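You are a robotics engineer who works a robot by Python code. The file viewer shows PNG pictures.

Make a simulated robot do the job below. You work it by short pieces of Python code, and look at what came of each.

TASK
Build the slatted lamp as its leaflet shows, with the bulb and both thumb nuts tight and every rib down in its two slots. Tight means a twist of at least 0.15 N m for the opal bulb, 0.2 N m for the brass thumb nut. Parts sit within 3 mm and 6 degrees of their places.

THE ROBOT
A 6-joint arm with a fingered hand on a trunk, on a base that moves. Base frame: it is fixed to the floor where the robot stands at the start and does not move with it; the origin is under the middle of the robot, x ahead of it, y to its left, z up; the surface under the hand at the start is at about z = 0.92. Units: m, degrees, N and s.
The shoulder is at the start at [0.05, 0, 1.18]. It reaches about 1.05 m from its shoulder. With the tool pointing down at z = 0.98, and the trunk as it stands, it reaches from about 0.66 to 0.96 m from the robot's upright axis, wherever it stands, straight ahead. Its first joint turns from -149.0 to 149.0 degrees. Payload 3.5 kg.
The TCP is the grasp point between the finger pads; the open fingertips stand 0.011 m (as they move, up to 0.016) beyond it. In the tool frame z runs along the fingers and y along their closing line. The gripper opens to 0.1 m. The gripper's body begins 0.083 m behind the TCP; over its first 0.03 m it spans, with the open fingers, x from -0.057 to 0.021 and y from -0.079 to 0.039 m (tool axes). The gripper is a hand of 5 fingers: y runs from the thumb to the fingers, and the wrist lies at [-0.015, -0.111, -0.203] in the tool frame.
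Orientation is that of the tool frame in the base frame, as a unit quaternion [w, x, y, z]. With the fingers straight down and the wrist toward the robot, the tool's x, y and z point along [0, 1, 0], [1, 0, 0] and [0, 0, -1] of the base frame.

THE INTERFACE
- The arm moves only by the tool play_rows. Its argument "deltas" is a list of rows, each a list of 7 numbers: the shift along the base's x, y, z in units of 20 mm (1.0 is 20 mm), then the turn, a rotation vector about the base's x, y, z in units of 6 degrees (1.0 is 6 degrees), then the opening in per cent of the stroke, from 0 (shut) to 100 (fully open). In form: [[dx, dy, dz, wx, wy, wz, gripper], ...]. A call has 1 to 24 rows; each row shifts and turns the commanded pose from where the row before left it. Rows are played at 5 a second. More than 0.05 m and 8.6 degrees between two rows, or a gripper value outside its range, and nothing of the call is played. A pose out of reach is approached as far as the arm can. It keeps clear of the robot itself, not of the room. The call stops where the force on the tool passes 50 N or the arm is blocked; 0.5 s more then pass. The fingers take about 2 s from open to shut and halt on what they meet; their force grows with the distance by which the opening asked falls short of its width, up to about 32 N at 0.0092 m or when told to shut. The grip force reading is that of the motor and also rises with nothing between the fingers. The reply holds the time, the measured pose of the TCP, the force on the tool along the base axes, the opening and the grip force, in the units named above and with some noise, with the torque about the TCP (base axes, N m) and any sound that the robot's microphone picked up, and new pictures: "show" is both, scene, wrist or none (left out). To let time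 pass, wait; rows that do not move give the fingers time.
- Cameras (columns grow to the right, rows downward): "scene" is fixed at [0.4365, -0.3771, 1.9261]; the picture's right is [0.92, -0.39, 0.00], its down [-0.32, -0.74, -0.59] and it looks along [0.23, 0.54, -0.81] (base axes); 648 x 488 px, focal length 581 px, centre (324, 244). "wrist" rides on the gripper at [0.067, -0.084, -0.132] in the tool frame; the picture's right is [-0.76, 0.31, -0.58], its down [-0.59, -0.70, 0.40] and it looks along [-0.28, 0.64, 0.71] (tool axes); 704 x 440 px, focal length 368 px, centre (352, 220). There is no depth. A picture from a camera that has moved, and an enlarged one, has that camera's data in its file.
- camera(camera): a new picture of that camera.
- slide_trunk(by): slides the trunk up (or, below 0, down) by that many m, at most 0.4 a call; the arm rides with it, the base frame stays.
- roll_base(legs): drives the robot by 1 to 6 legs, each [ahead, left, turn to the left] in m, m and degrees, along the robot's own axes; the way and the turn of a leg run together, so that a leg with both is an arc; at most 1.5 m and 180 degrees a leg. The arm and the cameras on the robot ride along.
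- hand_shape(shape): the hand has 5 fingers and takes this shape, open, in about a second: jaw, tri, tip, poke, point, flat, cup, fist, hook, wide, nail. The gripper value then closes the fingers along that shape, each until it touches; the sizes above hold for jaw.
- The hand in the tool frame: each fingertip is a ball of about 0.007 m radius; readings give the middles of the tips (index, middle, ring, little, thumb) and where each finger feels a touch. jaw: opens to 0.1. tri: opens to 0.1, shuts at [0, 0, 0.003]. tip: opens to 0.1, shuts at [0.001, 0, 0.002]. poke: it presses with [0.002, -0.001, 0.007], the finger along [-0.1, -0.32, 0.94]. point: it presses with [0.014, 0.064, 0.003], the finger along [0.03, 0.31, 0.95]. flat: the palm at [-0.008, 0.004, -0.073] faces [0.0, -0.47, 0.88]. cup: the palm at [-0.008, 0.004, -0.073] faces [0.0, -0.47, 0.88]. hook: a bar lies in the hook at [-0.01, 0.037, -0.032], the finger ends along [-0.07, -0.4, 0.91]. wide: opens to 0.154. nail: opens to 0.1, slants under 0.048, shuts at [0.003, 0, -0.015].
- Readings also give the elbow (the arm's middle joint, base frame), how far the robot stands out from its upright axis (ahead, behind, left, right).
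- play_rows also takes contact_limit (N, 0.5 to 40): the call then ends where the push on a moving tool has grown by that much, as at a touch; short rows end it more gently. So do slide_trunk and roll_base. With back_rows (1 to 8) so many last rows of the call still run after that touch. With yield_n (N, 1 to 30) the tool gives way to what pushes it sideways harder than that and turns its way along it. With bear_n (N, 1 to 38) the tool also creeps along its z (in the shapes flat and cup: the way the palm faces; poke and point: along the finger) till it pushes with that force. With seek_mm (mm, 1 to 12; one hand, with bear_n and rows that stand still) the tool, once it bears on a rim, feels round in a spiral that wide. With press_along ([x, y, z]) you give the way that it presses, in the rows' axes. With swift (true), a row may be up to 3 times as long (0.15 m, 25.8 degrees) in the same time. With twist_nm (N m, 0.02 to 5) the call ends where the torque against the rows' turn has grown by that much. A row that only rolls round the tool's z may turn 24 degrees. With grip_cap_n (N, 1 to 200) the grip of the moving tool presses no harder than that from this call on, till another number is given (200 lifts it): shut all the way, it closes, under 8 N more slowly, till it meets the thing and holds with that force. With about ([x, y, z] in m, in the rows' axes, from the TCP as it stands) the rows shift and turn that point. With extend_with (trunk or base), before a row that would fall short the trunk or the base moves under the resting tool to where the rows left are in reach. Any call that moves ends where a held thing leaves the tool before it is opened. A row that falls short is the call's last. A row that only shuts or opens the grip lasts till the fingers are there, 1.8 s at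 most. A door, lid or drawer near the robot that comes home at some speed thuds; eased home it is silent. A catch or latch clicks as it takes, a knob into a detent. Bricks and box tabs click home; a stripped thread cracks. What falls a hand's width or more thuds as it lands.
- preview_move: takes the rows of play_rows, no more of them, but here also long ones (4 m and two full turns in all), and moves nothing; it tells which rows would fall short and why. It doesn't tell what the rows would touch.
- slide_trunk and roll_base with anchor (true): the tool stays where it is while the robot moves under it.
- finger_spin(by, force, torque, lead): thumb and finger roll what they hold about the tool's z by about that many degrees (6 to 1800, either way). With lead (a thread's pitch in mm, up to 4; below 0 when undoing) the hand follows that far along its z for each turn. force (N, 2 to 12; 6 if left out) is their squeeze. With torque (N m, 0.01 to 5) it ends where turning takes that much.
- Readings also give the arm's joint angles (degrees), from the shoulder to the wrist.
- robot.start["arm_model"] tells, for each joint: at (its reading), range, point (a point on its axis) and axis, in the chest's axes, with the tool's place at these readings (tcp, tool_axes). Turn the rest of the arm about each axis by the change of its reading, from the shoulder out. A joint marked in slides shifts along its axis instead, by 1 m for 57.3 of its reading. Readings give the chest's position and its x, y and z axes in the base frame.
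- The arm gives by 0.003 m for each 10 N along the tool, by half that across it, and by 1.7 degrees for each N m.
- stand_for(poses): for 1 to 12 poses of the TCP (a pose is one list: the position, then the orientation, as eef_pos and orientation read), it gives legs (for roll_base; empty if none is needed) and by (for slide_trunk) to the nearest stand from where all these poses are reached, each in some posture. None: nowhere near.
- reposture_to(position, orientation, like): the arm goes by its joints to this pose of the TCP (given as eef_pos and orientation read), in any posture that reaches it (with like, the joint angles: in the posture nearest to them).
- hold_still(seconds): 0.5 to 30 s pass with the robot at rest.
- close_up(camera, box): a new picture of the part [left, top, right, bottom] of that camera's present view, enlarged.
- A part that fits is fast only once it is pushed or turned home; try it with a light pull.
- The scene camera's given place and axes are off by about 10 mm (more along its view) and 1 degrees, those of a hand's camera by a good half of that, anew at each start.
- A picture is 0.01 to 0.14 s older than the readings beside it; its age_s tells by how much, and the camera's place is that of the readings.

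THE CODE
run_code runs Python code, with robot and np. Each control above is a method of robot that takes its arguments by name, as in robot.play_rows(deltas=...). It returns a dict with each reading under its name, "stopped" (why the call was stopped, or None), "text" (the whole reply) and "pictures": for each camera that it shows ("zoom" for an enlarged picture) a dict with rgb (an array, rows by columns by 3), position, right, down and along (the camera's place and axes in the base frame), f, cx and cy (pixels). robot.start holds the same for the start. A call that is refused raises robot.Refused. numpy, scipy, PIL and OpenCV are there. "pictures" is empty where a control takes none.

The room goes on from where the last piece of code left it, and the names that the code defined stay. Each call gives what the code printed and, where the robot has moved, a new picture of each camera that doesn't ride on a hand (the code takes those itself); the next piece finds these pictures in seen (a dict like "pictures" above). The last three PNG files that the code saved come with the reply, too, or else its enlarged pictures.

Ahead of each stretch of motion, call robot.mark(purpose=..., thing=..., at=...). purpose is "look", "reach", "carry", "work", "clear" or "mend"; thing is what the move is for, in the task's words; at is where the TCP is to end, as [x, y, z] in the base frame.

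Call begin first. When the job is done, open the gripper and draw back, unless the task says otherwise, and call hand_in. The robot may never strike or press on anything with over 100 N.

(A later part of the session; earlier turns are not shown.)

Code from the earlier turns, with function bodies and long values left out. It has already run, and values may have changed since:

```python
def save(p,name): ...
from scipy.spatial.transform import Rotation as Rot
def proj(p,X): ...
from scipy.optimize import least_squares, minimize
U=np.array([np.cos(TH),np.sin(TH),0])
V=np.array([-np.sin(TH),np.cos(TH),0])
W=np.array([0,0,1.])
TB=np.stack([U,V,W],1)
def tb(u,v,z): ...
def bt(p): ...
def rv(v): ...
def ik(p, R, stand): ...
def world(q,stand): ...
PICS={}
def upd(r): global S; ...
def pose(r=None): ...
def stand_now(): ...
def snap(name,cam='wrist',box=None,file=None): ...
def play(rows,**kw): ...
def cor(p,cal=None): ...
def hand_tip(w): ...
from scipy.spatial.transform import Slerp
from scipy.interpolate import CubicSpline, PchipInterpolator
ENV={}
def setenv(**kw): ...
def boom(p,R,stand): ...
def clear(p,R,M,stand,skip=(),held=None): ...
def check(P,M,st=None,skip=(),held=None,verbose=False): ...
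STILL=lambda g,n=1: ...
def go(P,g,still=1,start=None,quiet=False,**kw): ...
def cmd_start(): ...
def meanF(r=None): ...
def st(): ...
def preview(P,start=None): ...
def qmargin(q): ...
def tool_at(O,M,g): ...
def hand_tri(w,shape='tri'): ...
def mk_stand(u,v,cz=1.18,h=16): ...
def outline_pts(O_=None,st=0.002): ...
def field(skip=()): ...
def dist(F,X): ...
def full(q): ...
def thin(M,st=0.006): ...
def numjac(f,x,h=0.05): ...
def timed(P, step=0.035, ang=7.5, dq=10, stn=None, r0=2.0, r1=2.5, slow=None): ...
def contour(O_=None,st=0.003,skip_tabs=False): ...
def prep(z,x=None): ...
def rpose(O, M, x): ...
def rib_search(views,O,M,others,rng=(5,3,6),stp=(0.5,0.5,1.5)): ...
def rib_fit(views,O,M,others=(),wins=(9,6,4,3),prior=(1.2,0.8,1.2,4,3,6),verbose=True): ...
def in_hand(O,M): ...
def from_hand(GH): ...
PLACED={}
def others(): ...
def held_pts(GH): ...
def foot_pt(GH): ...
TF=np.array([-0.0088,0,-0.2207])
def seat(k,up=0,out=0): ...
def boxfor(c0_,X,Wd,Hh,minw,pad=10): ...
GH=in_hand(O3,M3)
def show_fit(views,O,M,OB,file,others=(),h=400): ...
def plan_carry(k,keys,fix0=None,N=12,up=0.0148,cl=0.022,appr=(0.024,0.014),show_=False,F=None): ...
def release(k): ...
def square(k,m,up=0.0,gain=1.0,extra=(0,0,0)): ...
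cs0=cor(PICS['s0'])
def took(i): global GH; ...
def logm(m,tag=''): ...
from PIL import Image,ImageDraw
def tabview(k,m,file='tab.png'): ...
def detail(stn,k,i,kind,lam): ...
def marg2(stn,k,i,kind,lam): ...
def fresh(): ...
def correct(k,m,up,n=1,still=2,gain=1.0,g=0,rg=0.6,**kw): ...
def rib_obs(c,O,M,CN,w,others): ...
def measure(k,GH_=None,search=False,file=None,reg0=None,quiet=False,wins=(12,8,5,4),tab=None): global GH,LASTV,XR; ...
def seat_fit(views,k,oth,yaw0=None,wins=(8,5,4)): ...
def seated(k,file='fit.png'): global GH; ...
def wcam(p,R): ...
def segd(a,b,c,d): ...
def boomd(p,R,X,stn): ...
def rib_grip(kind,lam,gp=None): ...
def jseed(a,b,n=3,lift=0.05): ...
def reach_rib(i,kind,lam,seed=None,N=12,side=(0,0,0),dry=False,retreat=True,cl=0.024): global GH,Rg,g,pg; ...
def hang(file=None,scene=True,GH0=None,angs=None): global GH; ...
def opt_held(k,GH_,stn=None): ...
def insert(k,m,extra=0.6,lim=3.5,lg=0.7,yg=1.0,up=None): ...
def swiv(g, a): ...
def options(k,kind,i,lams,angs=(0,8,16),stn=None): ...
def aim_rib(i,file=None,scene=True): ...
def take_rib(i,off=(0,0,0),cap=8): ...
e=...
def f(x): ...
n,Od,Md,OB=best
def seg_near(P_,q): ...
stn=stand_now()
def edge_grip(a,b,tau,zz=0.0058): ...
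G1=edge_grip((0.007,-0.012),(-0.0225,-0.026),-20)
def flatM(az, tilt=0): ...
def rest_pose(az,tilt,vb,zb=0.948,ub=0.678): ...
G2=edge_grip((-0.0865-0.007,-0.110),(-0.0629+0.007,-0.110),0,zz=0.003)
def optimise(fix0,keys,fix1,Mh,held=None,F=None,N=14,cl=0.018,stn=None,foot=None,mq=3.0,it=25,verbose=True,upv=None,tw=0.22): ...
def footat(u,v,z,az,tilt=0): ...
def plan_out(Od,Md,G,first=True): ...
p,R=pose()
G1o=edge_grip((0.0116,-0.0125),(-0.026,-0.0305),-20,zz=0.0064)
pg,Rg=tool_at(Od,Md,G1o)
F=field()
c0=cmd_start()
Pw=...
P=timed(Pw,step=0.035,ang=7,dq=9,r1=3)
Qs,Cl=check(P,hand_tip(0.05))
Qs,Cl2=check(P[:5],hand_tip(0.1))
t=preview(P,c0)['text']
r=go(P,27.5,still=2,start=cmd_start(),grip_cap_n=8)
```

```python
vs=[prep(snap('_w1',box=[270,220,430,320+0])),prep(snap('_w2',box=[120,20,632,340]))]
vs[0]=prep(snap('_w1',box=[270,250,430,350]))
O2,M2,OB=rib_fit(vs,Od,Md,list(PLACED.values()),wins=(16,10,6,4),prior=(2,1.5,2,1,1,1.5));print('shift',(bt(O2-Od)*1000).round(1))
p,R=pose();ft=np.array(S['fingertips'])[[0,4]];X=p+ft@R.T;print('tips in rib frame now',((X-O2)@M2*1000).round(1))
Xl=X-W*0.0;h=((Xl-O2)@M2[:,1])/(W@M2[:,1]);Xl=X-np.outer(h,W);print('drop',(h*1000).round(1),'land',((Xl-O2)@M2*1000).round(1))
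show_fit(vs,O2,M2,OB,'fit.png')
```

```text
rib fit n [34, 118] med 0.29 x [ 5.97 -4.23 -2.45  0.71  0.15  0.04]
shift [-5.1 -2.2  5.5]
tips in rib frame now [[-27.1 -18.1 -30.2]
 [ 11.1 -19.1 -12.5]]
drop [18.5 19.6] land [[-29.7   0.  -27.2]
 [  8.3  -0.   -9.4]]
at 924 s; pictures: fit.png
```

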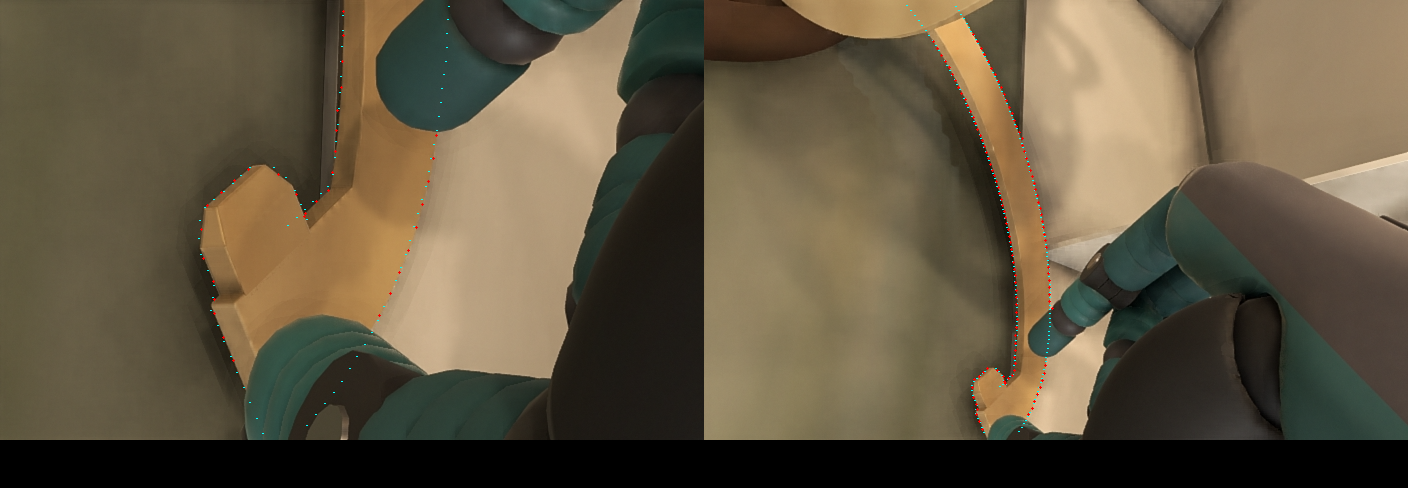

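```python
vsc=[prep(PICS['_z2']),prep(PICS['sdrop'])]
def fit_rel(vw,vsc,O,M,sp=(1.5,1.5,1.0),wins=(14,9,6,4)):
    CN=contour();x=np.zeros(9);oth=list(PLACED.values())
    for w in wins:
        def poses(x):
            O2,M2=rpose(O,M,x[:6]);return [(O2+x[6:]/1000,M2)]*len(vw)+[(O2,M2)]*len(vsc)
        V_=vw+vsc;OB=[rib_obs(c,*pz,CN,w,oth) for c,pz in zip(V_,poses(x))]
        f=lambda x:np.concatenate([((proj(c,pz[0]+X@pz[1].T)-E)*G).sum(1)/max(0.8,c['f']/2500) for c,pz,(X,G,E,_) in zip(V_,poses(x),OB)]+[x/np.r_[2,0.7,2,2,2,3,sp]*3])
        s=least_squares(f,x,loss='cauchy' if w<7 else 'soft_l1',f_scale=1.5);x=s.x
    print('x',x.round(1),'hand-side shift',bt(x[6:]).round(1),[len(o[0]) for o in OB],np.median(abs(s.fun)).round(2));return poses(x)[0]+(OB[:len(vw)],)
O2,M2,OB=fit_rel(vs,vsc,Od,Md);print('shift',(bt(O2-Od)*1000).round(1))
X=p+ft@R.T;h=((X-O2)@M2[:,1])/(W@M2[:,1]);Xl=X-np.outer(h,W);print('drop',(h*1000).round(1),'land',((Xl-O2)@M2*1000).round(1),'z',Xl[:,2])
show_fit(vs,O2,M2,OB,'fit.png')
```

```text
x [ 4.6 -4.2 -0.   0.6  0.5 -0.3 -2.3  0.4 -0. ] hand-side shift [-2.2  0.8 -0. ] [34, 120, 80, 181] 0.47
shift [-4.8 -2.3  5. ]
drop [19.1 19.9] land [[-29.4  -0.  -27.6]
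 [  8.6  -0.   -9.6]] z [0.9433 0.9461]
at 924 s; pictures: fit.png
```

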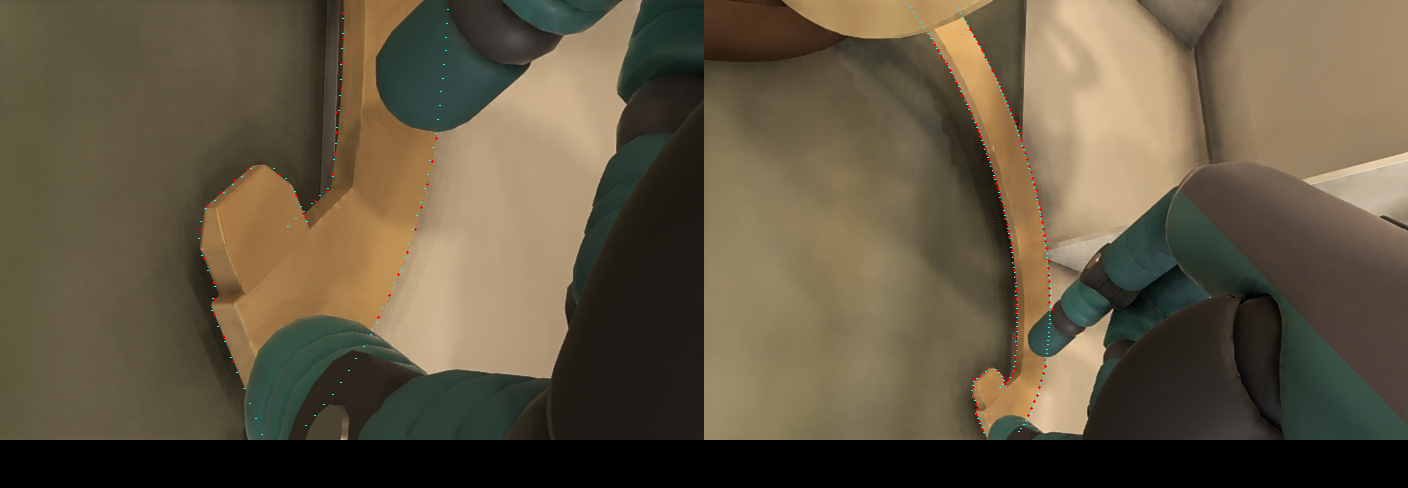

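```python
Om=(Od+O2)/2;Mm=Slerp([0,1],Rot.from_matrix([Md,M2]))(0.5).as_matrix()
G1o=edge_grip((0.0116,-0.0125),(-0.026,-0.0305),-20,zz=0.0036);pg,Rg=tool_at(Om,Mm,G1o);pg=pg+Rg[:,1]*0.001
c0=cmd_start();print(bt(pg),bt(c0[0]),bt(pose()[0]))
r=go([(pg+W*h,Rg) for h in (0.018,0.011,0.005,0.0015,0)],27.5,still=2,start=((c0[0]+pose()[0])/2,c0[1]),contact_limit=2.5);print(meanF(),[l for l in r['text'].split('\n') if l.startswith('touch')],np.array(S['fingertips'])[[0,4]]*1000)
vs=[prep(snap('_w1',box=[270,230,430,330])),prep(snap('_w2',box=[120,20,632,340]))]
O3,M3,OB=fit_rel(vs,vsc,Om,Mm);p,R=pose();X=p+np.array(S['fingertips'])[[0,4]]@R.T;print('shift',(bt(O3-Om)*1000).round(1),'tips',((X-O3)@M3*1000).round(1),'| by mid estimate',((X-Om)@Mm*1000).round(1),X[:,2])
show_fit(vs,O3,M3,OB,'fit.png')
```

```text
[0.8436 0.1813 0.9468] [0.8455 0.1825 0.9688] [0.8455 0.1804 0.9679]
t 925.8 stop None at [0.8435 0.1799 0.9479] err mm [-0.2 -1.4  1.1] deg [0.09 0.07 0.4 ] F [ 0.4  0.1 -0.5] w 0.0295 gf 0.0
[-0.3627 -0.116  -0.66  ] [] [[ -0.1  19.8   4.4]
 [ -0.1 -22.3   3.2]]
x [ 1.6 -2.1  1.   0.3  0.2  0.  -2.9  0.1  0.1] hand-side shift [-2.8  0.7  0.1] [29, 110, 80, 181] 0.45
shift [-2.9 -1.2  2.2] tips [[-28.    1.1 -28.3]
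 [ 10.    0.  -10. ]] | by mid estimate [[-24.9  -0.3 -29.5]
 [ 13.2  -1.5 -11.4]] [0.9424 0.946 ]
at 926 s; pictures: scene, fit.png
```

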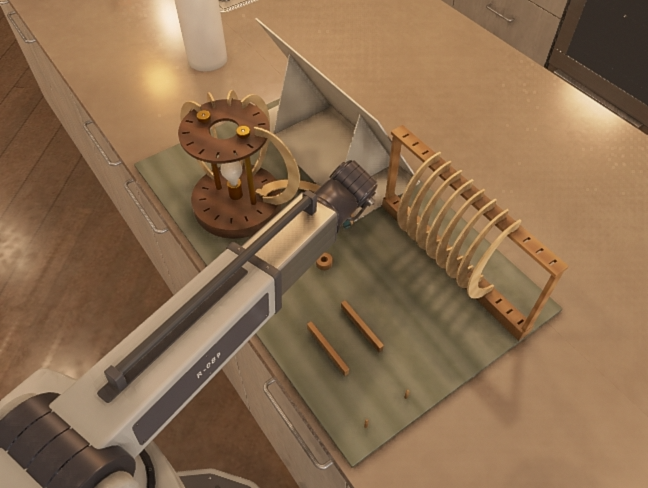

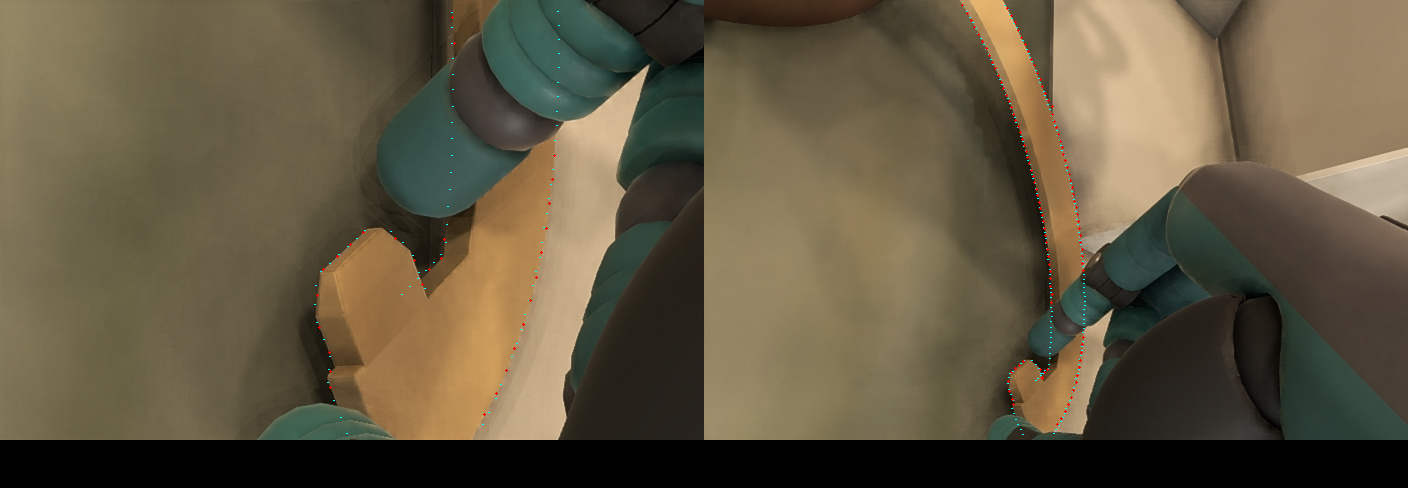

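```python
d=-W*0.0012+Mm[:,2]*0.0008
r=play([list(map(float,np.r_[d/0.02,0,0,0,24]))]+STILL(0,3),grip_cap_n=8)
for _ in range(3):
    if r['grip_force']<6: r=play(STILL(0,2))
st();print(np.array(S['fingertips'])[[0,4]]*1000)
vs=[prep(snap('_w1',box=[270,230,430,330])),prep(snap('_w2',box=[120,20,632,340]))]
O3,M3,OB=rib_fit(vs,(O3+Om)/2,M3,list(PLACED.values()),wins=(16,10,6,4),prior=(2,0.8,2,2,3,3));p,R=pose();X=p+np.array(S['fingertips'])[[0,4]]@R.T;print('tips',((X-O3)@M3*1000).round(1),'foot',bt(O3+M3@TF),bt(Od+Md@TF))
show_fit(vs,O3,M3,OB,'fit.png')
```

```text
t 929.4 None at [0.8444 0.18   0.9465] F [-0.6  0.3  0.6] T [-0.   -0.01  0.  ] w 0.018 gf 4.3 ['touch: [[0.0008, 0.007, 0.0062], -, -, -, [0.0021, -0.0097, 0.0108]]']
[[ 0.9 10.9  2. ]
 [ 1.  -8.4  0.5]]
rib fit n [1, 47] med 1.08 x [-19.02  -0.     0.01 -11.16   0.07 -27.32]
tips [[ -2.5  12.5 -24.6]
 [ 14.1  17.9 -16.2]] foot [0.7528 0.3467 1.015 ] [0.7206 0.3322 0.9751]
at 929 s; pictures: scene, fit.png
```

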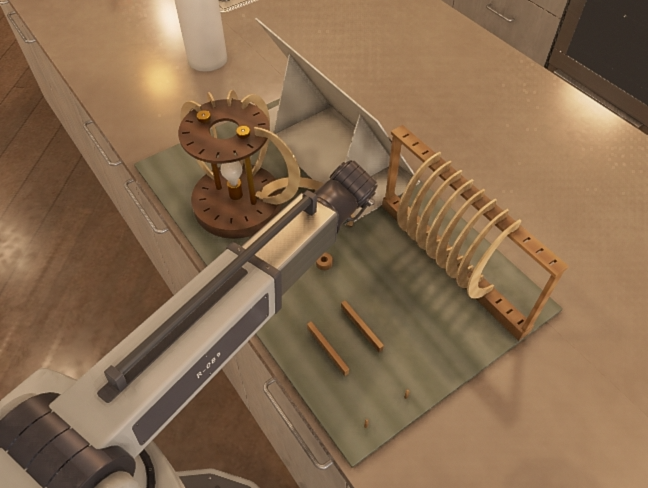

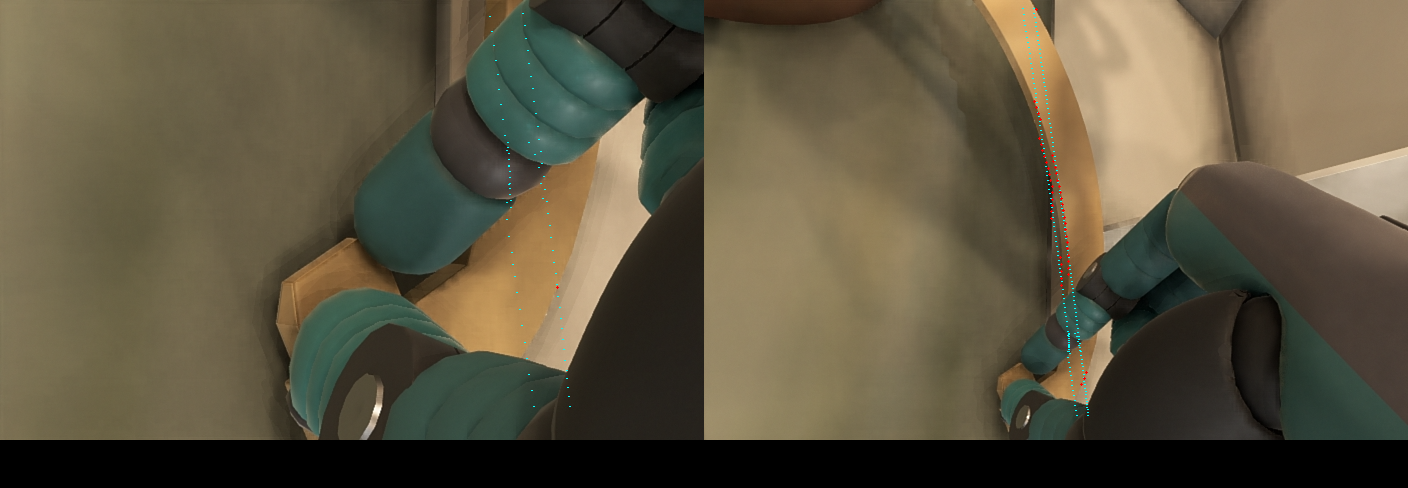

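```python
r=play(STILL(28,2));st();print(np.array(S['fingertips'])[[0,4]]*1000)
vs=[prep(snap('_w1',box=[270,230,430,330])),prep(snap('_w2',box=[120,20,632,340]))];vsc2=[prep(snap('_s1',cam='scene',box=[248,158,368,248]))]
Image.fromarray(np.concatenate([np.pad(np.asarray(PICS[k]['rgb']),((0,488-PICS[k]['rgb'].shape[0]),(0,0),(0,0))) for k in ('_w1','_w2')],1)).save('w.png');save(PICS['_s1'],'z.png')
```

```text
t 930.4 None at [0.8445 0.18   0.9462] F [ 0.2 -0.   0.6] T [ 0.02 -0.01  0.  ] w 0.0305 gf 0.0 []
[[  0.2  21.    4.2]
 [  0.5 -22.2   4. ]]
at 930 s; pictures: scene, w.png, z.png
```

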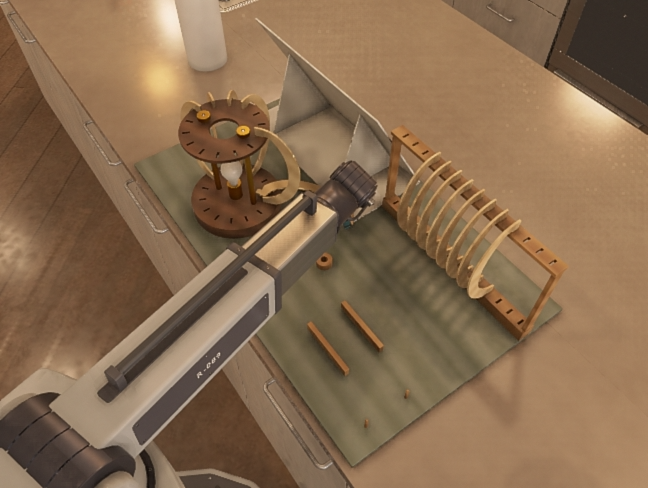

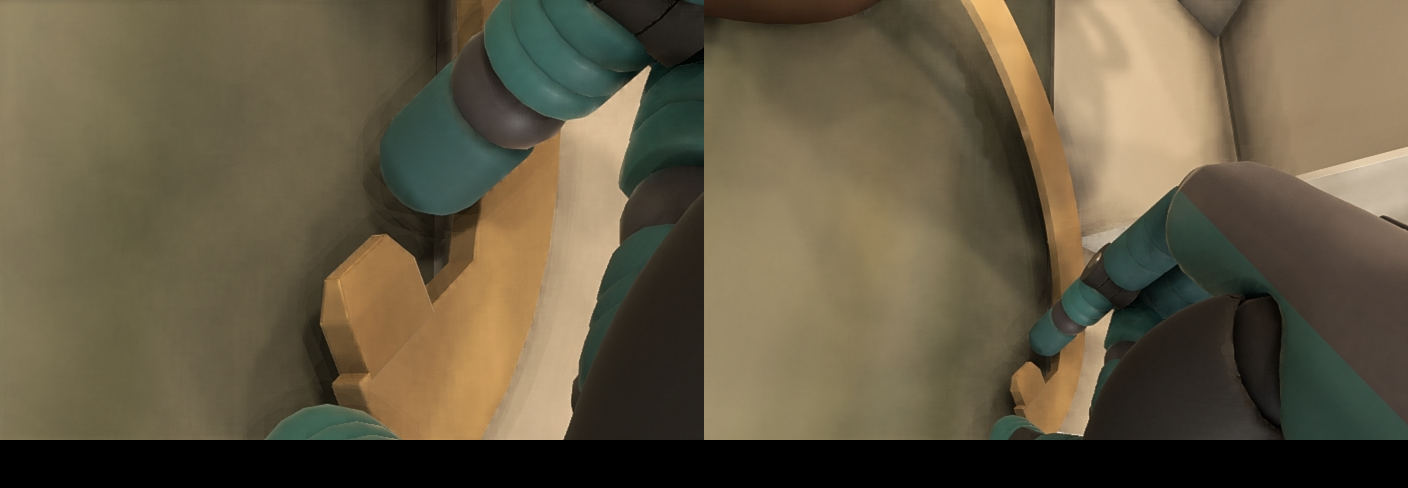

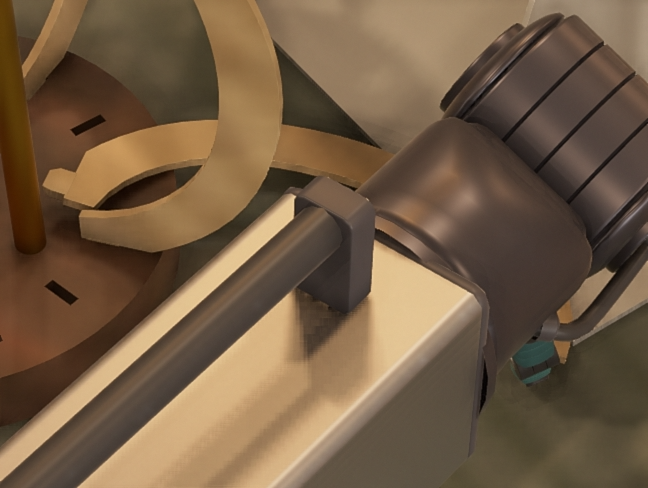

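```python
CN=contour()
def fit_flat(vs,O,M,wins=(16,10,6,4)):
    x=np.zeros(3);ps=lambda x:(O+tb(x[0],x[1],0)/1000,rv([0,0,x[2]])@M)
    for w in wins:
        OB=[rib_obs(c,*ps(x),CN,w,list(PLACED.values())) for c in vs]
        s=least_squares(lambda x:np.concatenate([((proj(c,ps(x)[0]+X@ps(x)[1].T)-E)*G).sum(1)/0.8 for c,(X,G,E,_) in zip(vs,OB)]+[x/np.array([4,4,2])*3]),x,loss='soft_l1',f_scale=1.5);x=s.x
    print('flat fit',x.round(1),np.median(abs(s.fun)).round(2),[len(o[0]) for o in OB]);return ps(x)+(OB,)
O3,M3,OB=fit_flat(vs[:1],Od,Md);p,R=pose();ft=np.array(S['fingertips'])[[0,4]];X=p+ft@R.T;print('tips',((X-O3)@M3*1000).round(1),X[:,2])
show_fit(vs[:1],O3,M3,OB,'fit.png')
c0=cmd_start()
tgt=O3+M3@np.array([-0.0072,0.0010,-0.0208]);mid=X.mean(0);dz=X[1,2]-X[0,2];a=np.degrees((dz-0.0018)/0.043)
R2=max((rv(R[:,0]*s*a)@R for s in (1,-1)),key=lambda R_:-abs((ft@R_.T)[1,2]-(ft@R_.T)[0,2]-0.0018));p2=tgt-(ft@R2.T).mean(0);print(a,(bt(p2-p)*1000).round(1),(p2+ft@R2.T)[:,2],((p2+ft@R2.T-O3)@M3*1000).round(1))
```

```text
flat fit [-2.1 -2.6 -2.2] 1.91 [27]
tips [[-26.2  -0.7 -32.1]
 [ 12.1  -1.4 -12.2]] [0.9408 0.9435]
1.147559501428514 [ 0.5 -0.9 -2.3] [0.9389 0.9408] [[-26.3   0.9 -30.9]
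 [ 11.9   1.1 -10.7]]
at 930 s; pictures: scene, fit.png
```

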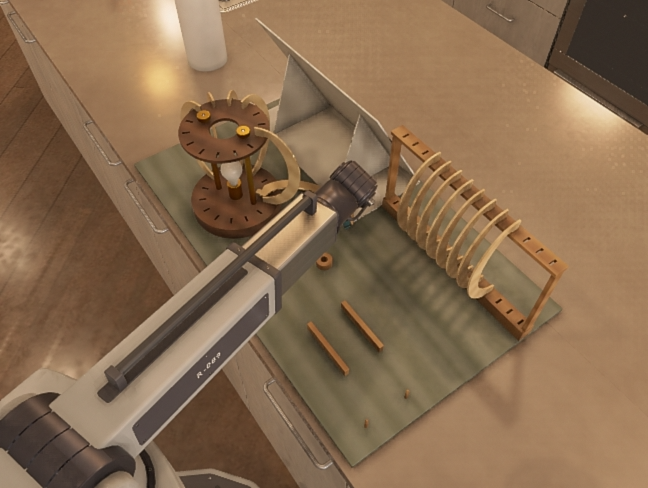

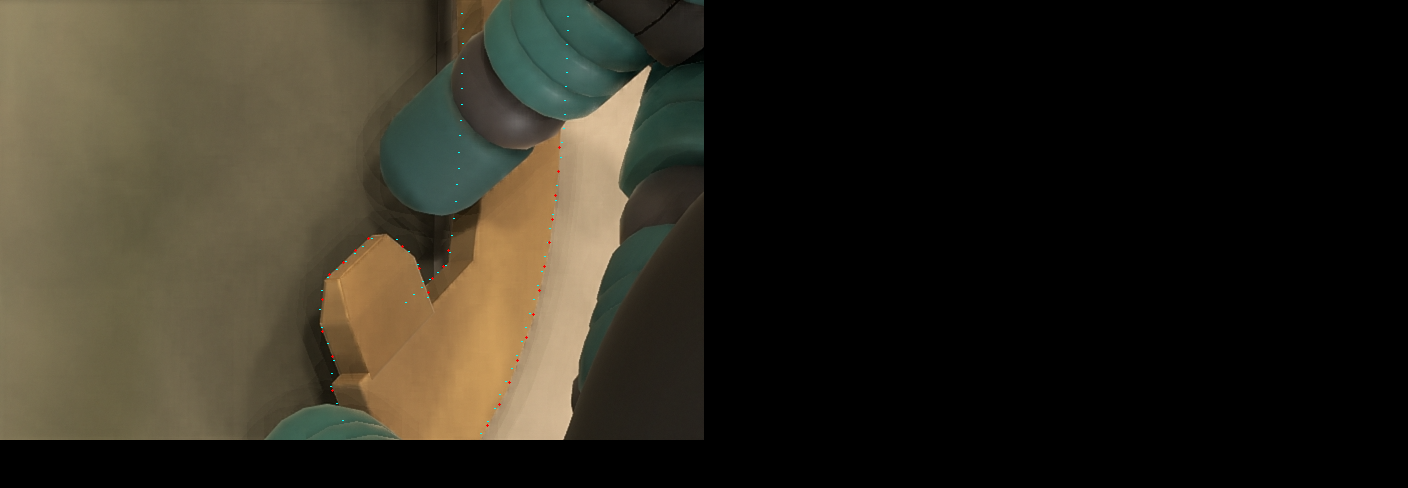

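```python
p2=p2-W*0.0013;c0=cmd_start()
r=go([((p+p2)/2,Slerp([0,1],Rot.from_matrix([R,R2]))(0.5).as_matrix()),(p2,R2)],28,still=2,start=((c0[0]+p)/2,c0[1]));p,R=pose();X=p+np.array(S['fingertips'])[[0,4]]@R.T;print(meanF(),X[:,2],[l for l in r['text'].split('\n') if l.startswith('touch')])
if X[0,2]<0.9392:
    r=play(STILL(19,2),grip_cap_n=6);st();print(np.array(S['fingertips'])[[0,4]]*1000)
snap('_w1',box=[270,230,430,330]);snap('_w2',box=[120,20,632,340])
def two(a='_w1',b='_w2',f='w.png'): Image.fromarray(np.concatenate([np.pad(np.asarray(PICS[k]['rgb']),((0,488-PICS[k]['rgb'].shape[0]),(0,0),(0,0))) for k in (a,b)],1)).save(f)
two()
```

```text
t 931.3 stop None at [0.8447 0.1786 0.9426] err mm [-0.3 -0.4 -0. ] deg [ 0.16 -0.3  -0.05] F [-0.2 -0.5 -0.7] w 0.0311 gf 0.0
[ 0.0365  0.074  -0.18  ] [0.9377 0.9393] []
t 932.7 None at [0.8447 0.1786 0.9426] F [-0.  -0.  -0.1] T [-0.02  0.05  0.02] w 0.0173 gf 0.1 []
[[ -0.3  16.8   3.4]
 [  0.9 -16.8   2.8]]
at 933 s; pictures: scene, w.png
```

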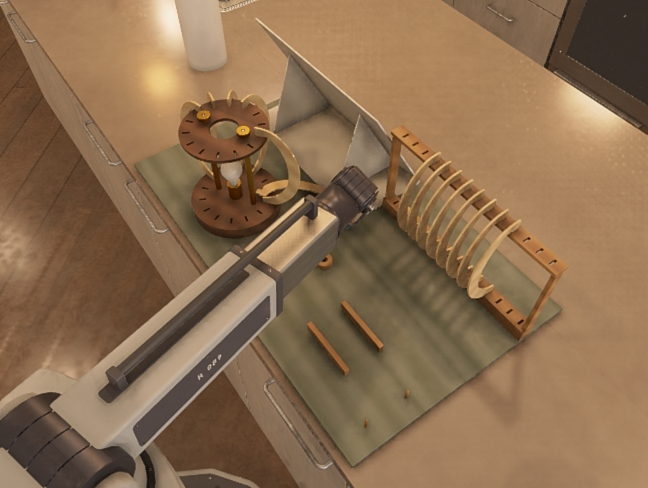

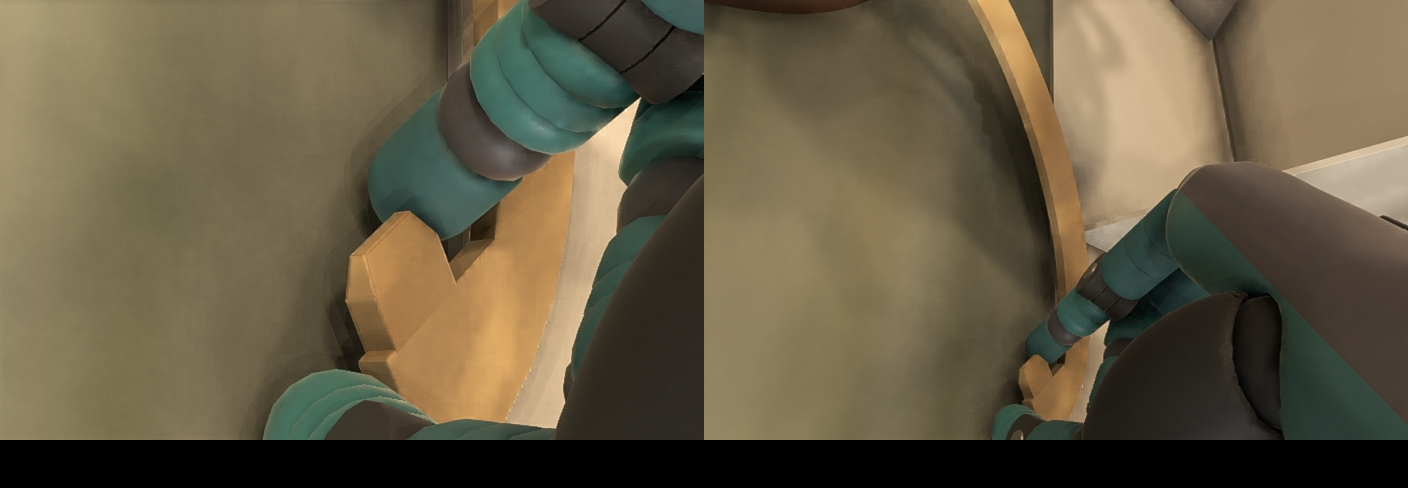

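```python
r=play(STILL(12,2),grip_cap_n=6)
st();print(np.array(S['fingertips'])[[0,4]]*1000)
snap('_w1',box=[270,230,430,330]);snap('_w2',box=[120,20,632,340]);two()
```

```text
t 933.8 None at [0.8447 0.1787 0.9425] F [-0.3 -0.   0.2] T [ 0.01 -0.03 -0.02] w 0.0136 gf 5.3 ['touch: [[0.0011, 0.0091, 0.0037], -, -, -, [-0.0021, -0.0084, 0.0046]]']
[[  1.3  14.6   2.9]
 [  0.3 -15.8   3.4]]
at 934 s; pictures: scene, w.png
```

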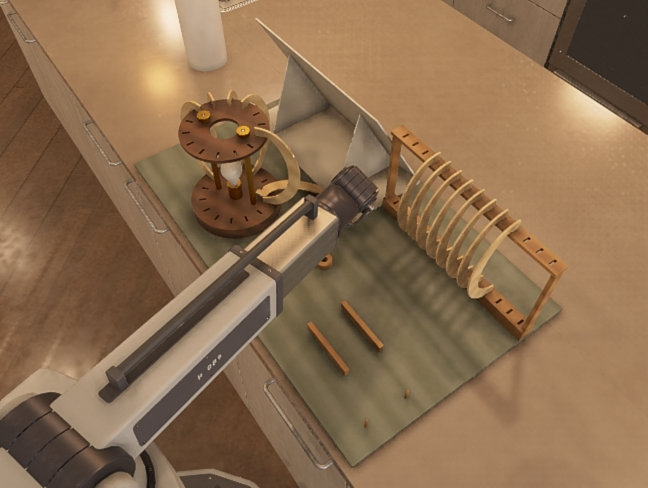

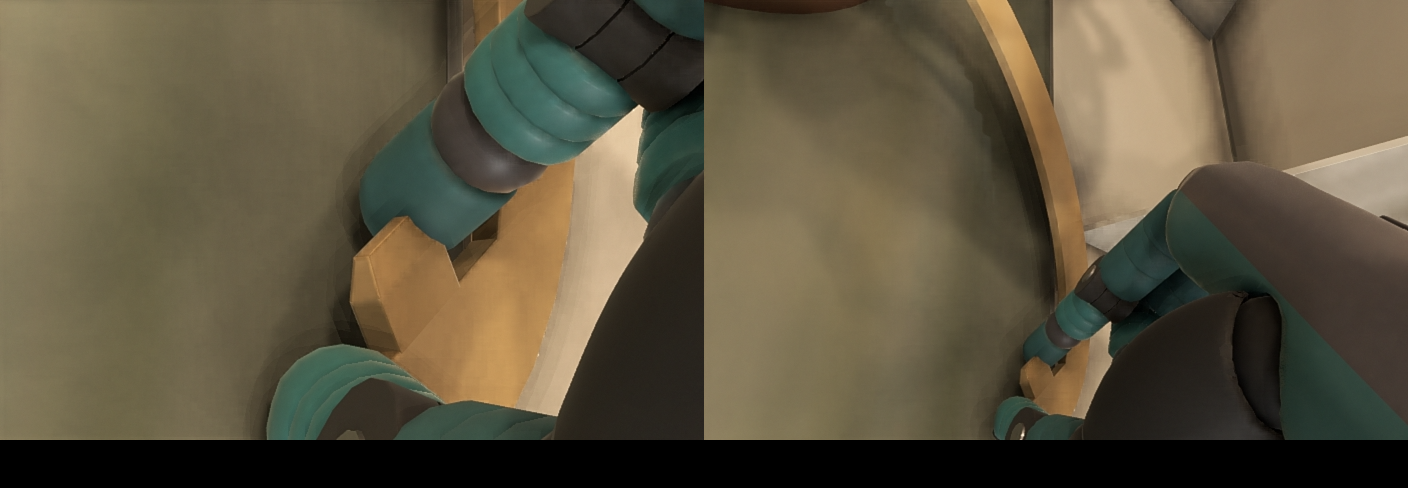

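```python
O4,M4,OB=fit_flat([prep(PICS['_w1']),prep(PICS['_w2'])],O3,Md);G1=in_hand(O4,M4);print((G1[0]*1000).round(1))
r=play(STILL(0,1)+[[0,0,0.15,0,0,0,0],[0,0,0.25,0,0,0,0],[-0.05,-0.04,0.2,0,0,0,0]]+STILL(0,2),grip_cap_n=8);st();print(np.array(S['fingertips'])[[0,4]]*1000)
snap('_w2',box=[120,0,632,340]);snap('_s1',cam='scene',box=[248,158,368,248]);two('_w2','_s1')
```

```text
flat fit [ 1.  -0.6  0.4] 0.6 [17, 94]
[ -7.6  -1.5 -22.4]
t 935.3 None at [0.8456 0.1779 0.9547] F [ 0.6  0.4 -0.2] T [-0.03  0.01 -0.03] w 0.015 gf 7.7 ['touch: [[0.0009, 0.0087, 0.0032], -, -, -, [-0.002, -0.0093, 0.0031]]']
[[  1.3  14.6   2.9]
 [ -0.1 -14.    1.8]]
at 935 s; pictures: scene, w.png
```

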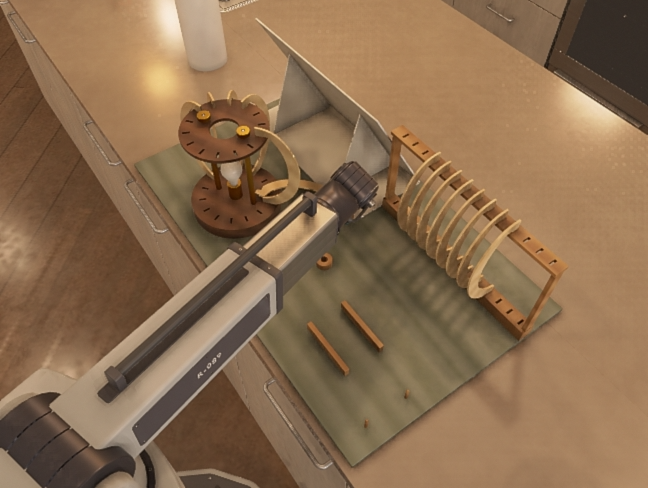

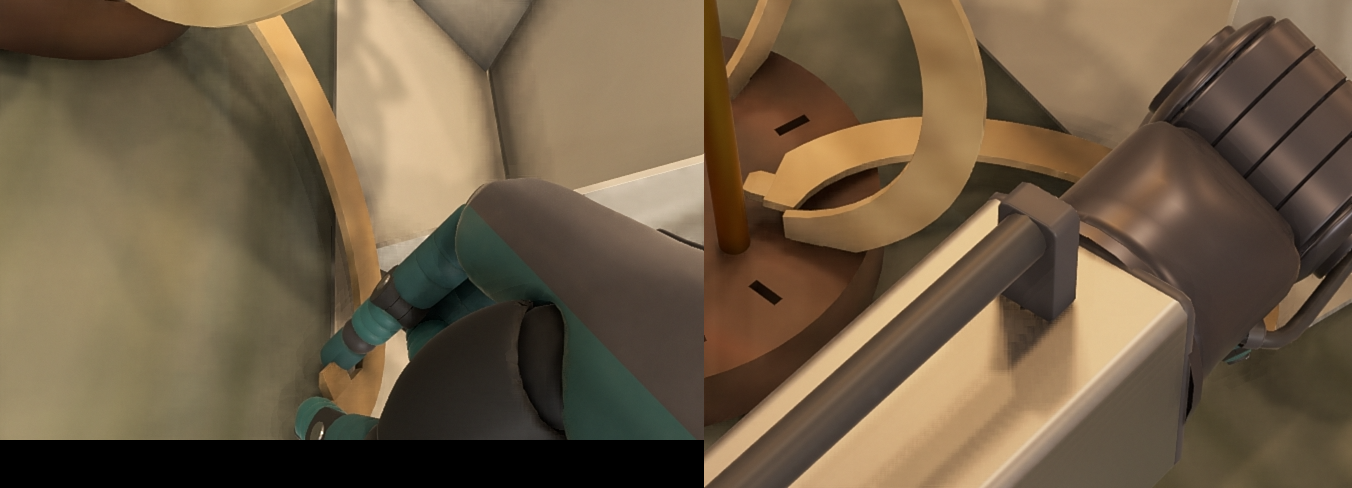

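```python
robot.mark(purpose='carry',thing='rib',at=list(map(float,tb(0.76,-0.098,0.947))))
c0=cmd_start();p,R=c0
P=[(p+tb(0.001,-0.003,0.007),R),(p+tb(0.002,-0.008,0.016),rv([0,0,-1])@R),(p+tb(0.002,-0.014,0.024),rv([0,0,-2.5])@R),(p+tb(0.001,-0.018,0.029),rv([0,0,-3.5])@R)]
go(P,0,still=2,start=c0,contact_limit=None) if False else go(P,0,still=2,start=c0);st();print(np.array(S['fingertips'])[[0,4]]*1000)
def trail_fit(G,file='fit.png',rng=np.arange(-20,6,1.5)):
    O,M=from_hand(G);p,R=pose();piv=p+R@np.array([0,0,0.003]);cw=cor(snap('_w'));e=outline_pts(st=0.004);sg=np.sign((np.cross(R[:,1],O+M@TF-piv))[2])
    rot=lambda a,b:(lambda D:(piv+D@(O-piv),D@M))(rv([0,0,b])@rv(R[:,1]*a*sg))
    O1,M1=rot(np.mean(rng),0);Xr=O1+np.c_[e[:,0],0*e[:,0],e[:,1]]@M1.T
    vs=[prep(snap('_w1',box=boxfor(cw,Xr[(Xr-cw['position'])@cw['along']>0.05],704,440,200,35))),prep(snap('_s1',cam='scene',box=boxfor(cs0,Xr,648,488,96,14)))]
    c=[rib_search(vs,*rot(a,b),others(),rng=(0,0,0))+((a,b),) for a in rng for b in np.arange(-8,8.1,1)];(O1,M1),b,a=max(c,key=lambda c:c[1][0])
    O2,M2,OB=rib_fit(vs,O1,M1,others(),wins=(12,8,5,4),prior=(1,1,1,4,4,6));print('best',a,'foot',bt(O2+M2@TF),'top',bt(O2),'n',bt(M2[:,1]).round(2),'az',np.degrees(np.arctan2(*bt(-M2[:,0])[[1,0]])).round(1),'grip',(in_hand(O2,M2)[0]*1000).round(1))
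    show_fit(vs,O2,M2,OB,file);return O2,M2
O5,M5=trail_fit(G1)
```

```text
t 936.8 stop None at [0.8441 0.1603 0.9843] err mm [-0.3 -0.5  0.8] deg [0.43 0.25 0.39] F [ 0.3 -0.3  0.4] w 0.0149 gf 8.0
t 936.8 None at [0.8441 0.1603 0.9843] F [-0.1 -0.1 -0.1] T [ 0.    0.01 -0.05] w 0.0149 gf 8.0 ['touch: [[0.0009, 0.009, 0.0035], -, -, -, [-0.0019, -0.0085, 0.003]]']
[[  1.3  14.6   2.9]
 [ -0.1 -14.    1.8]]
rib fit n [98, 84] med 0.49 x [-3.24 -0.23  0.83 -0.31 -1.2  -2.87]
best (np.float64(-15.5), np.float64(-2.0)) foot [0.7276 0.3198 0.9724] top [0.854  0.1392 0.9854] n [-0.03 -0.09 -1.  ] az 37.0 grip [ -4.9  -0.6 -22.9]
at 937 s; pictures: scene, fit.png
```

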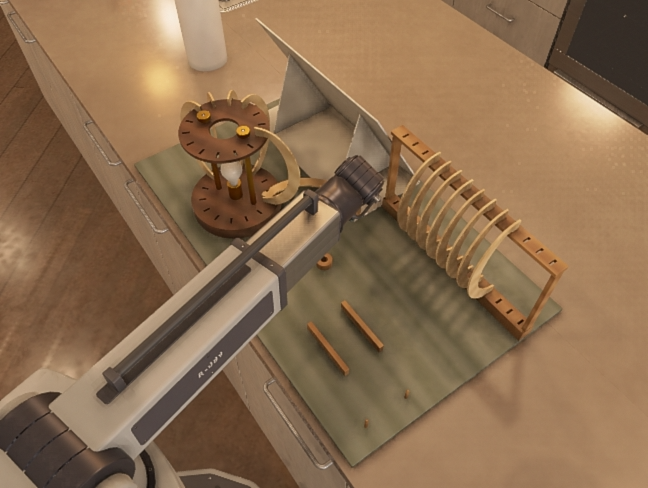

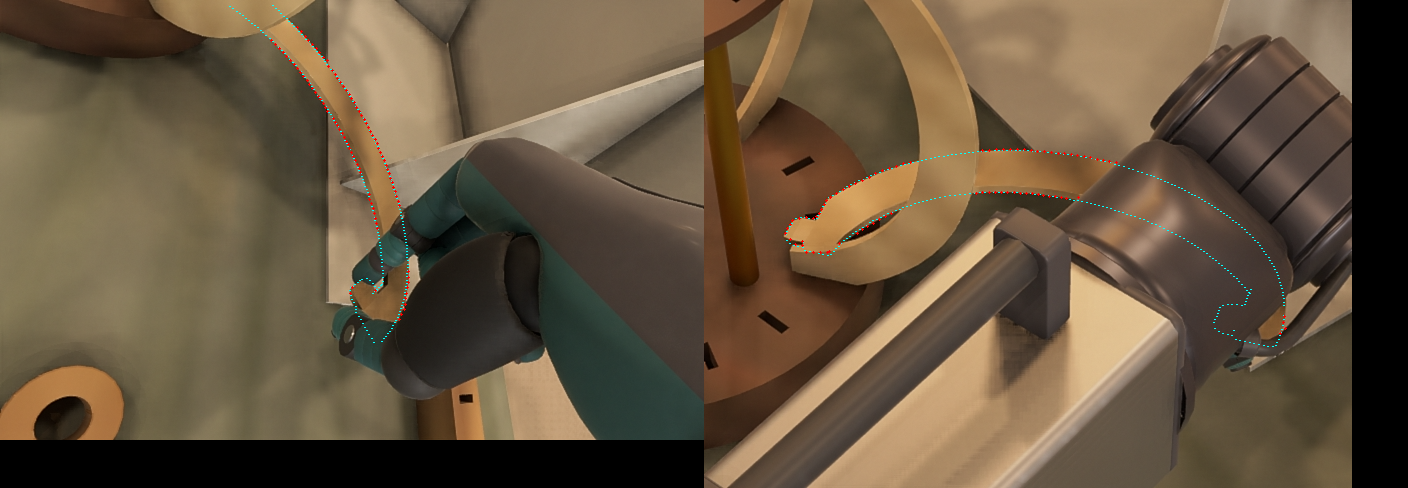

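```python
setenv(fallen=None)
cz2=cor(PICS['_z']) if PICS['_z']['cam']=='scene' else None
def box_pts(lo,hi,st=0.002):
    g_=np.stack(np.meshgrid(*[np.arange(a,b+1e-6,st) for a,b in zip(lo,hi)],indexing='ij'),-1).reshape(-1,3);return g_@TB.T
setenv(sticks=np.r_[box_pts((0.633,-0.114,0.931),(0.643,0.012,0.945)),box_pts((0.713,-0.114,0.931),(0.723,0.012,0.945))])
p,R=pose();G5=in_hand(O5,M5);G5=(G5[0]*0.5+G1[0]*0.5,G5[1]);Rh0=R.copy();az0=37.0
pts3=np.c_[e[:,0],0*e[:,0],e[:,1]]
def trail(p_,R_,zf=0.933):
    piv=p_+R_@np.array([0,0,0.003]);M_=R_@G5[1].T;O_=p_-M_@G5[0];sg=np.sign((np.cross(R_[:,1],O_+M_@TF-piv))[2])
    for a in np.arange(0,-45,-0.5):
        D=rv(R_[:,1]*a*sg);X=piv+(O_+pts3@M_.T-piv)@D.T
        if X[:,2].min()<zf: break
    return piv+D@(O_-piv),D@M_,X,a
def hand_for(u,v,az,z,zf=0.933):
    R_=rv([0,0,az-az0])@Rh0;O_,M_,X,a=trail(tb(0,0,z),R_,zf);f_=O_+M_@np.array([0,0,-0.205]);return tb(u,v,0)-np.r_[f_[:2],0]+W*z,R_
print('now',bt(O5+M5@np.array([0,0,-0.205])))
K=[(p,R),hand_for(0.752,0.299,29,0.984,0.963),hand_for(0.776,0.274,21,0.984,0.95),hand_for(0.788,0.240,17,0.99),hand_for(0.768,0.203,20,1.0),hand_for(0.70,0.165,30,1.012),hand_for(0.61,0.09,48,1.018),hand_for(0.570,0.01,64,1.016),hand_for(0.566,-0.04,73,1.0)]
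Oe,Me=rest_pose(75,0,-0.035,zb=0.9475);pe=Oe+Me@np.array([-0.0076,-0.003,-0.0224]);Re=rv([0,0,75-az0])@Rh0;K+=[(pe+W*0.022+tb(-0.004,0.001,0),Re),(pe,Re)]
P=timed(K,step=0.018,ang=5,dq=8,r0=3,r1=3);print(len(P))
for p_,R_ in P:
    out=[]
    for zf in (0.933,0.962):
        O_,M_,X,a=trail(p_,R_,zf);out.append(min((round(t.query(X)[0].min()*1000),k) for k,t in ENV.items() if k not in('mat','counter')))
    O_,M_,X,a=trail(p_,R_);print(bt(p_).round(3),'foot',bt(O_+M_@np.array([0,0,-0.205])).round(3),a,out,clear(p_,R_,hand_tip(0.016),stn,('mat','counter'),None),round(qmargin(ik(p_,R_,stn)[0]),1))
```

```text
now [0.7301 0.302  0.974 ]
26
[0.844 0.159 0.984] foot [0.736 0.298 0.936] -13.0 [(2, 'base'), (1, 'L11')] (0.0379, 'leaflet', 'f02') 27.6
[0.845 0.154 0.984] foot [0.742 0.298 0.936] -13.0 [(2, 'base'), (1, 'base')] (0.0376, 'leaflet', 'f02') 26.8
[0.846 0.145 0.984] foot [0.754 0.296 0.936] -13.0 [(2, 'base'), (1, 'base')] (0.0384, 'leaflet', 'f02') 25.4
[0.847 0.128 0.984] foot [0.766 0.286 0.936] -13.0 [(2, 'base'), (1, 'base')] (0.0274, 'rib4', 'palm') 23.5
[0.847 0.111 0.984] foot [0.777 0.273 0.936] -13.0 [(9, 'leaflet'), (12, 'leaflet')] (0.015, 'rib4', 'palm') 21.7
[0.846 0.093 0.986] foot [0.783 0.258 0.936] -13.5 [(12, 'leaflet'), (19, 'leaflet')] (0.0022, 'rib4', 'palm') 20.1
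[0.844 0.076 0.989] foot [0.787 0.242 0.936] -15.0 [(12, 'leaflet'), (26, 'rib4')] (-0.0092, 'rib4', 'f30') 18.5
[0.84  0.06  0.994] foot [0.782 0.223 0.936] -16.5 [(15, 'leaflet'), (19, 'rib4')] (-0.002, 'rib5', 'f30') 17.0
[0.832 0.045 0.999] foot [0.77  0.206 0.937] -18.0 [(17, 'rib4'), (18, 'rib4')] (0.0008, 'rib5', 'f30') 15.0
[0.819 0.035 1.004] foot [0.749 0.19  0.937] -20.0 [(26, 'rib4'), (26, 'rib4')] (0.014, 'rib5', 'f30') 12.4
[0.803 0.028 1.009] foot [0.726 0.179 0.937] -21.5 [(40, 'rib4'), (40, 'rib4')] (0.0299, 'rib5', 'f30') 9.5
[0.787 0.022 1.012] foot [0.702 0.166 0.938] -22.5 [(32, 'holder'), (36, 'holder')] (0.045, 'rib6', 'f30') 6.7
[0.772 0.013 1.014] foot [0.677 0.15  0.939] -23.0 [(11, 'holder'), (21, 'holder')] (0.0588, 'rib6', 'f30') 4.6
[0.758 0.003 1.016] foot [0.653 0.132 0.938] -24.0 [(7, 'holder'), (21, 'holder')] (0.0652, 'sticks', 't2') 2.6
[ 0.744 -0.008  1.017] foot [0.629 0.112 0.938] -24.5 [(13, 'holder'), (25, 'holder')] (0.0625, 'sticks', 't2') 1.2
[ 0.734 -0.02   1.018] foot [0.609 0.089 0.939] -24.5 [(24, 'holder'), (32, 'holder')] (0.0615, 'sticks', 't2') 0.8
[ 0.728 -0.032  1.018] foot [0.595 0.066 0.939] -24.5 [(40, 'holder'), (46, 'holder')] (0.0602, 'sticks', 'f02') 1.5
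[ 0.723 -0.046  1.017] foot [0.582 0.041 0.938] -24.5 [(50, 'sticks'), (60, 'sticks')] (0.0593, 'sticks', 'f02') 2.6
[ 0.72  -0.059  1.016] foot [0.572 0.016 0.938] -24.0 [(34, 'sticks'), (47, 'sticks')] (0.0583, 'sticks', 'f02') 4.4
[ 0.723 -0.072  1.012] foot [ 0.567 -0.011  0.938] -22.5 [(20, 'sticks'), (36, 'sticks')] (0.0537, 'sticks', 'f02') 6.4
[ 0.731 -0.085  1.002] foot [ 0.566 -0.036  0.937] -19.0 [(15, 'sticks'), (31, 'sticks')] (0.0439, 'sticks', 'f02') 10.2
[ 0.738 -0.096  0.99 ] foot [ 0.568 -0.052  0.937] -15.0 [(8, 'sticks'), (23, 'sticks')] (0.0339, 'sticks', 'f02') 14.2
[ 0.744 -0.105  0.976] foot [ 0.571 -0.064  0.935] -10.5 [(1, 'sticks'), (17, 'sticks')] (0.0241, 'sticks', 'f02') 16.6
[ 0.748 -0.106  0.962] foot [ 0.572 -0.066  0.936] -5.5 [(1, 'sticks'), (3, 'sticks')] (0.0173, 'sticks', 'f02') 17.7
[ 0.749 -0.106  0.953] foot [ 0.572 -0.066  0.934] -3.0 [(0, 'sticks'), (1, 'sticks')] (0.0153, 'sticks', 'f02') 18.2
[ 0.75  -0.106  0.95 ] foot [ 0.572 -0.066  0.935] -1.5 [(1, 'sticks'), (0, 'sticks')] (0.0145, 'sticks', 'f02') 18.3
at 937 s; pictures: none, as the robot has not moved
```

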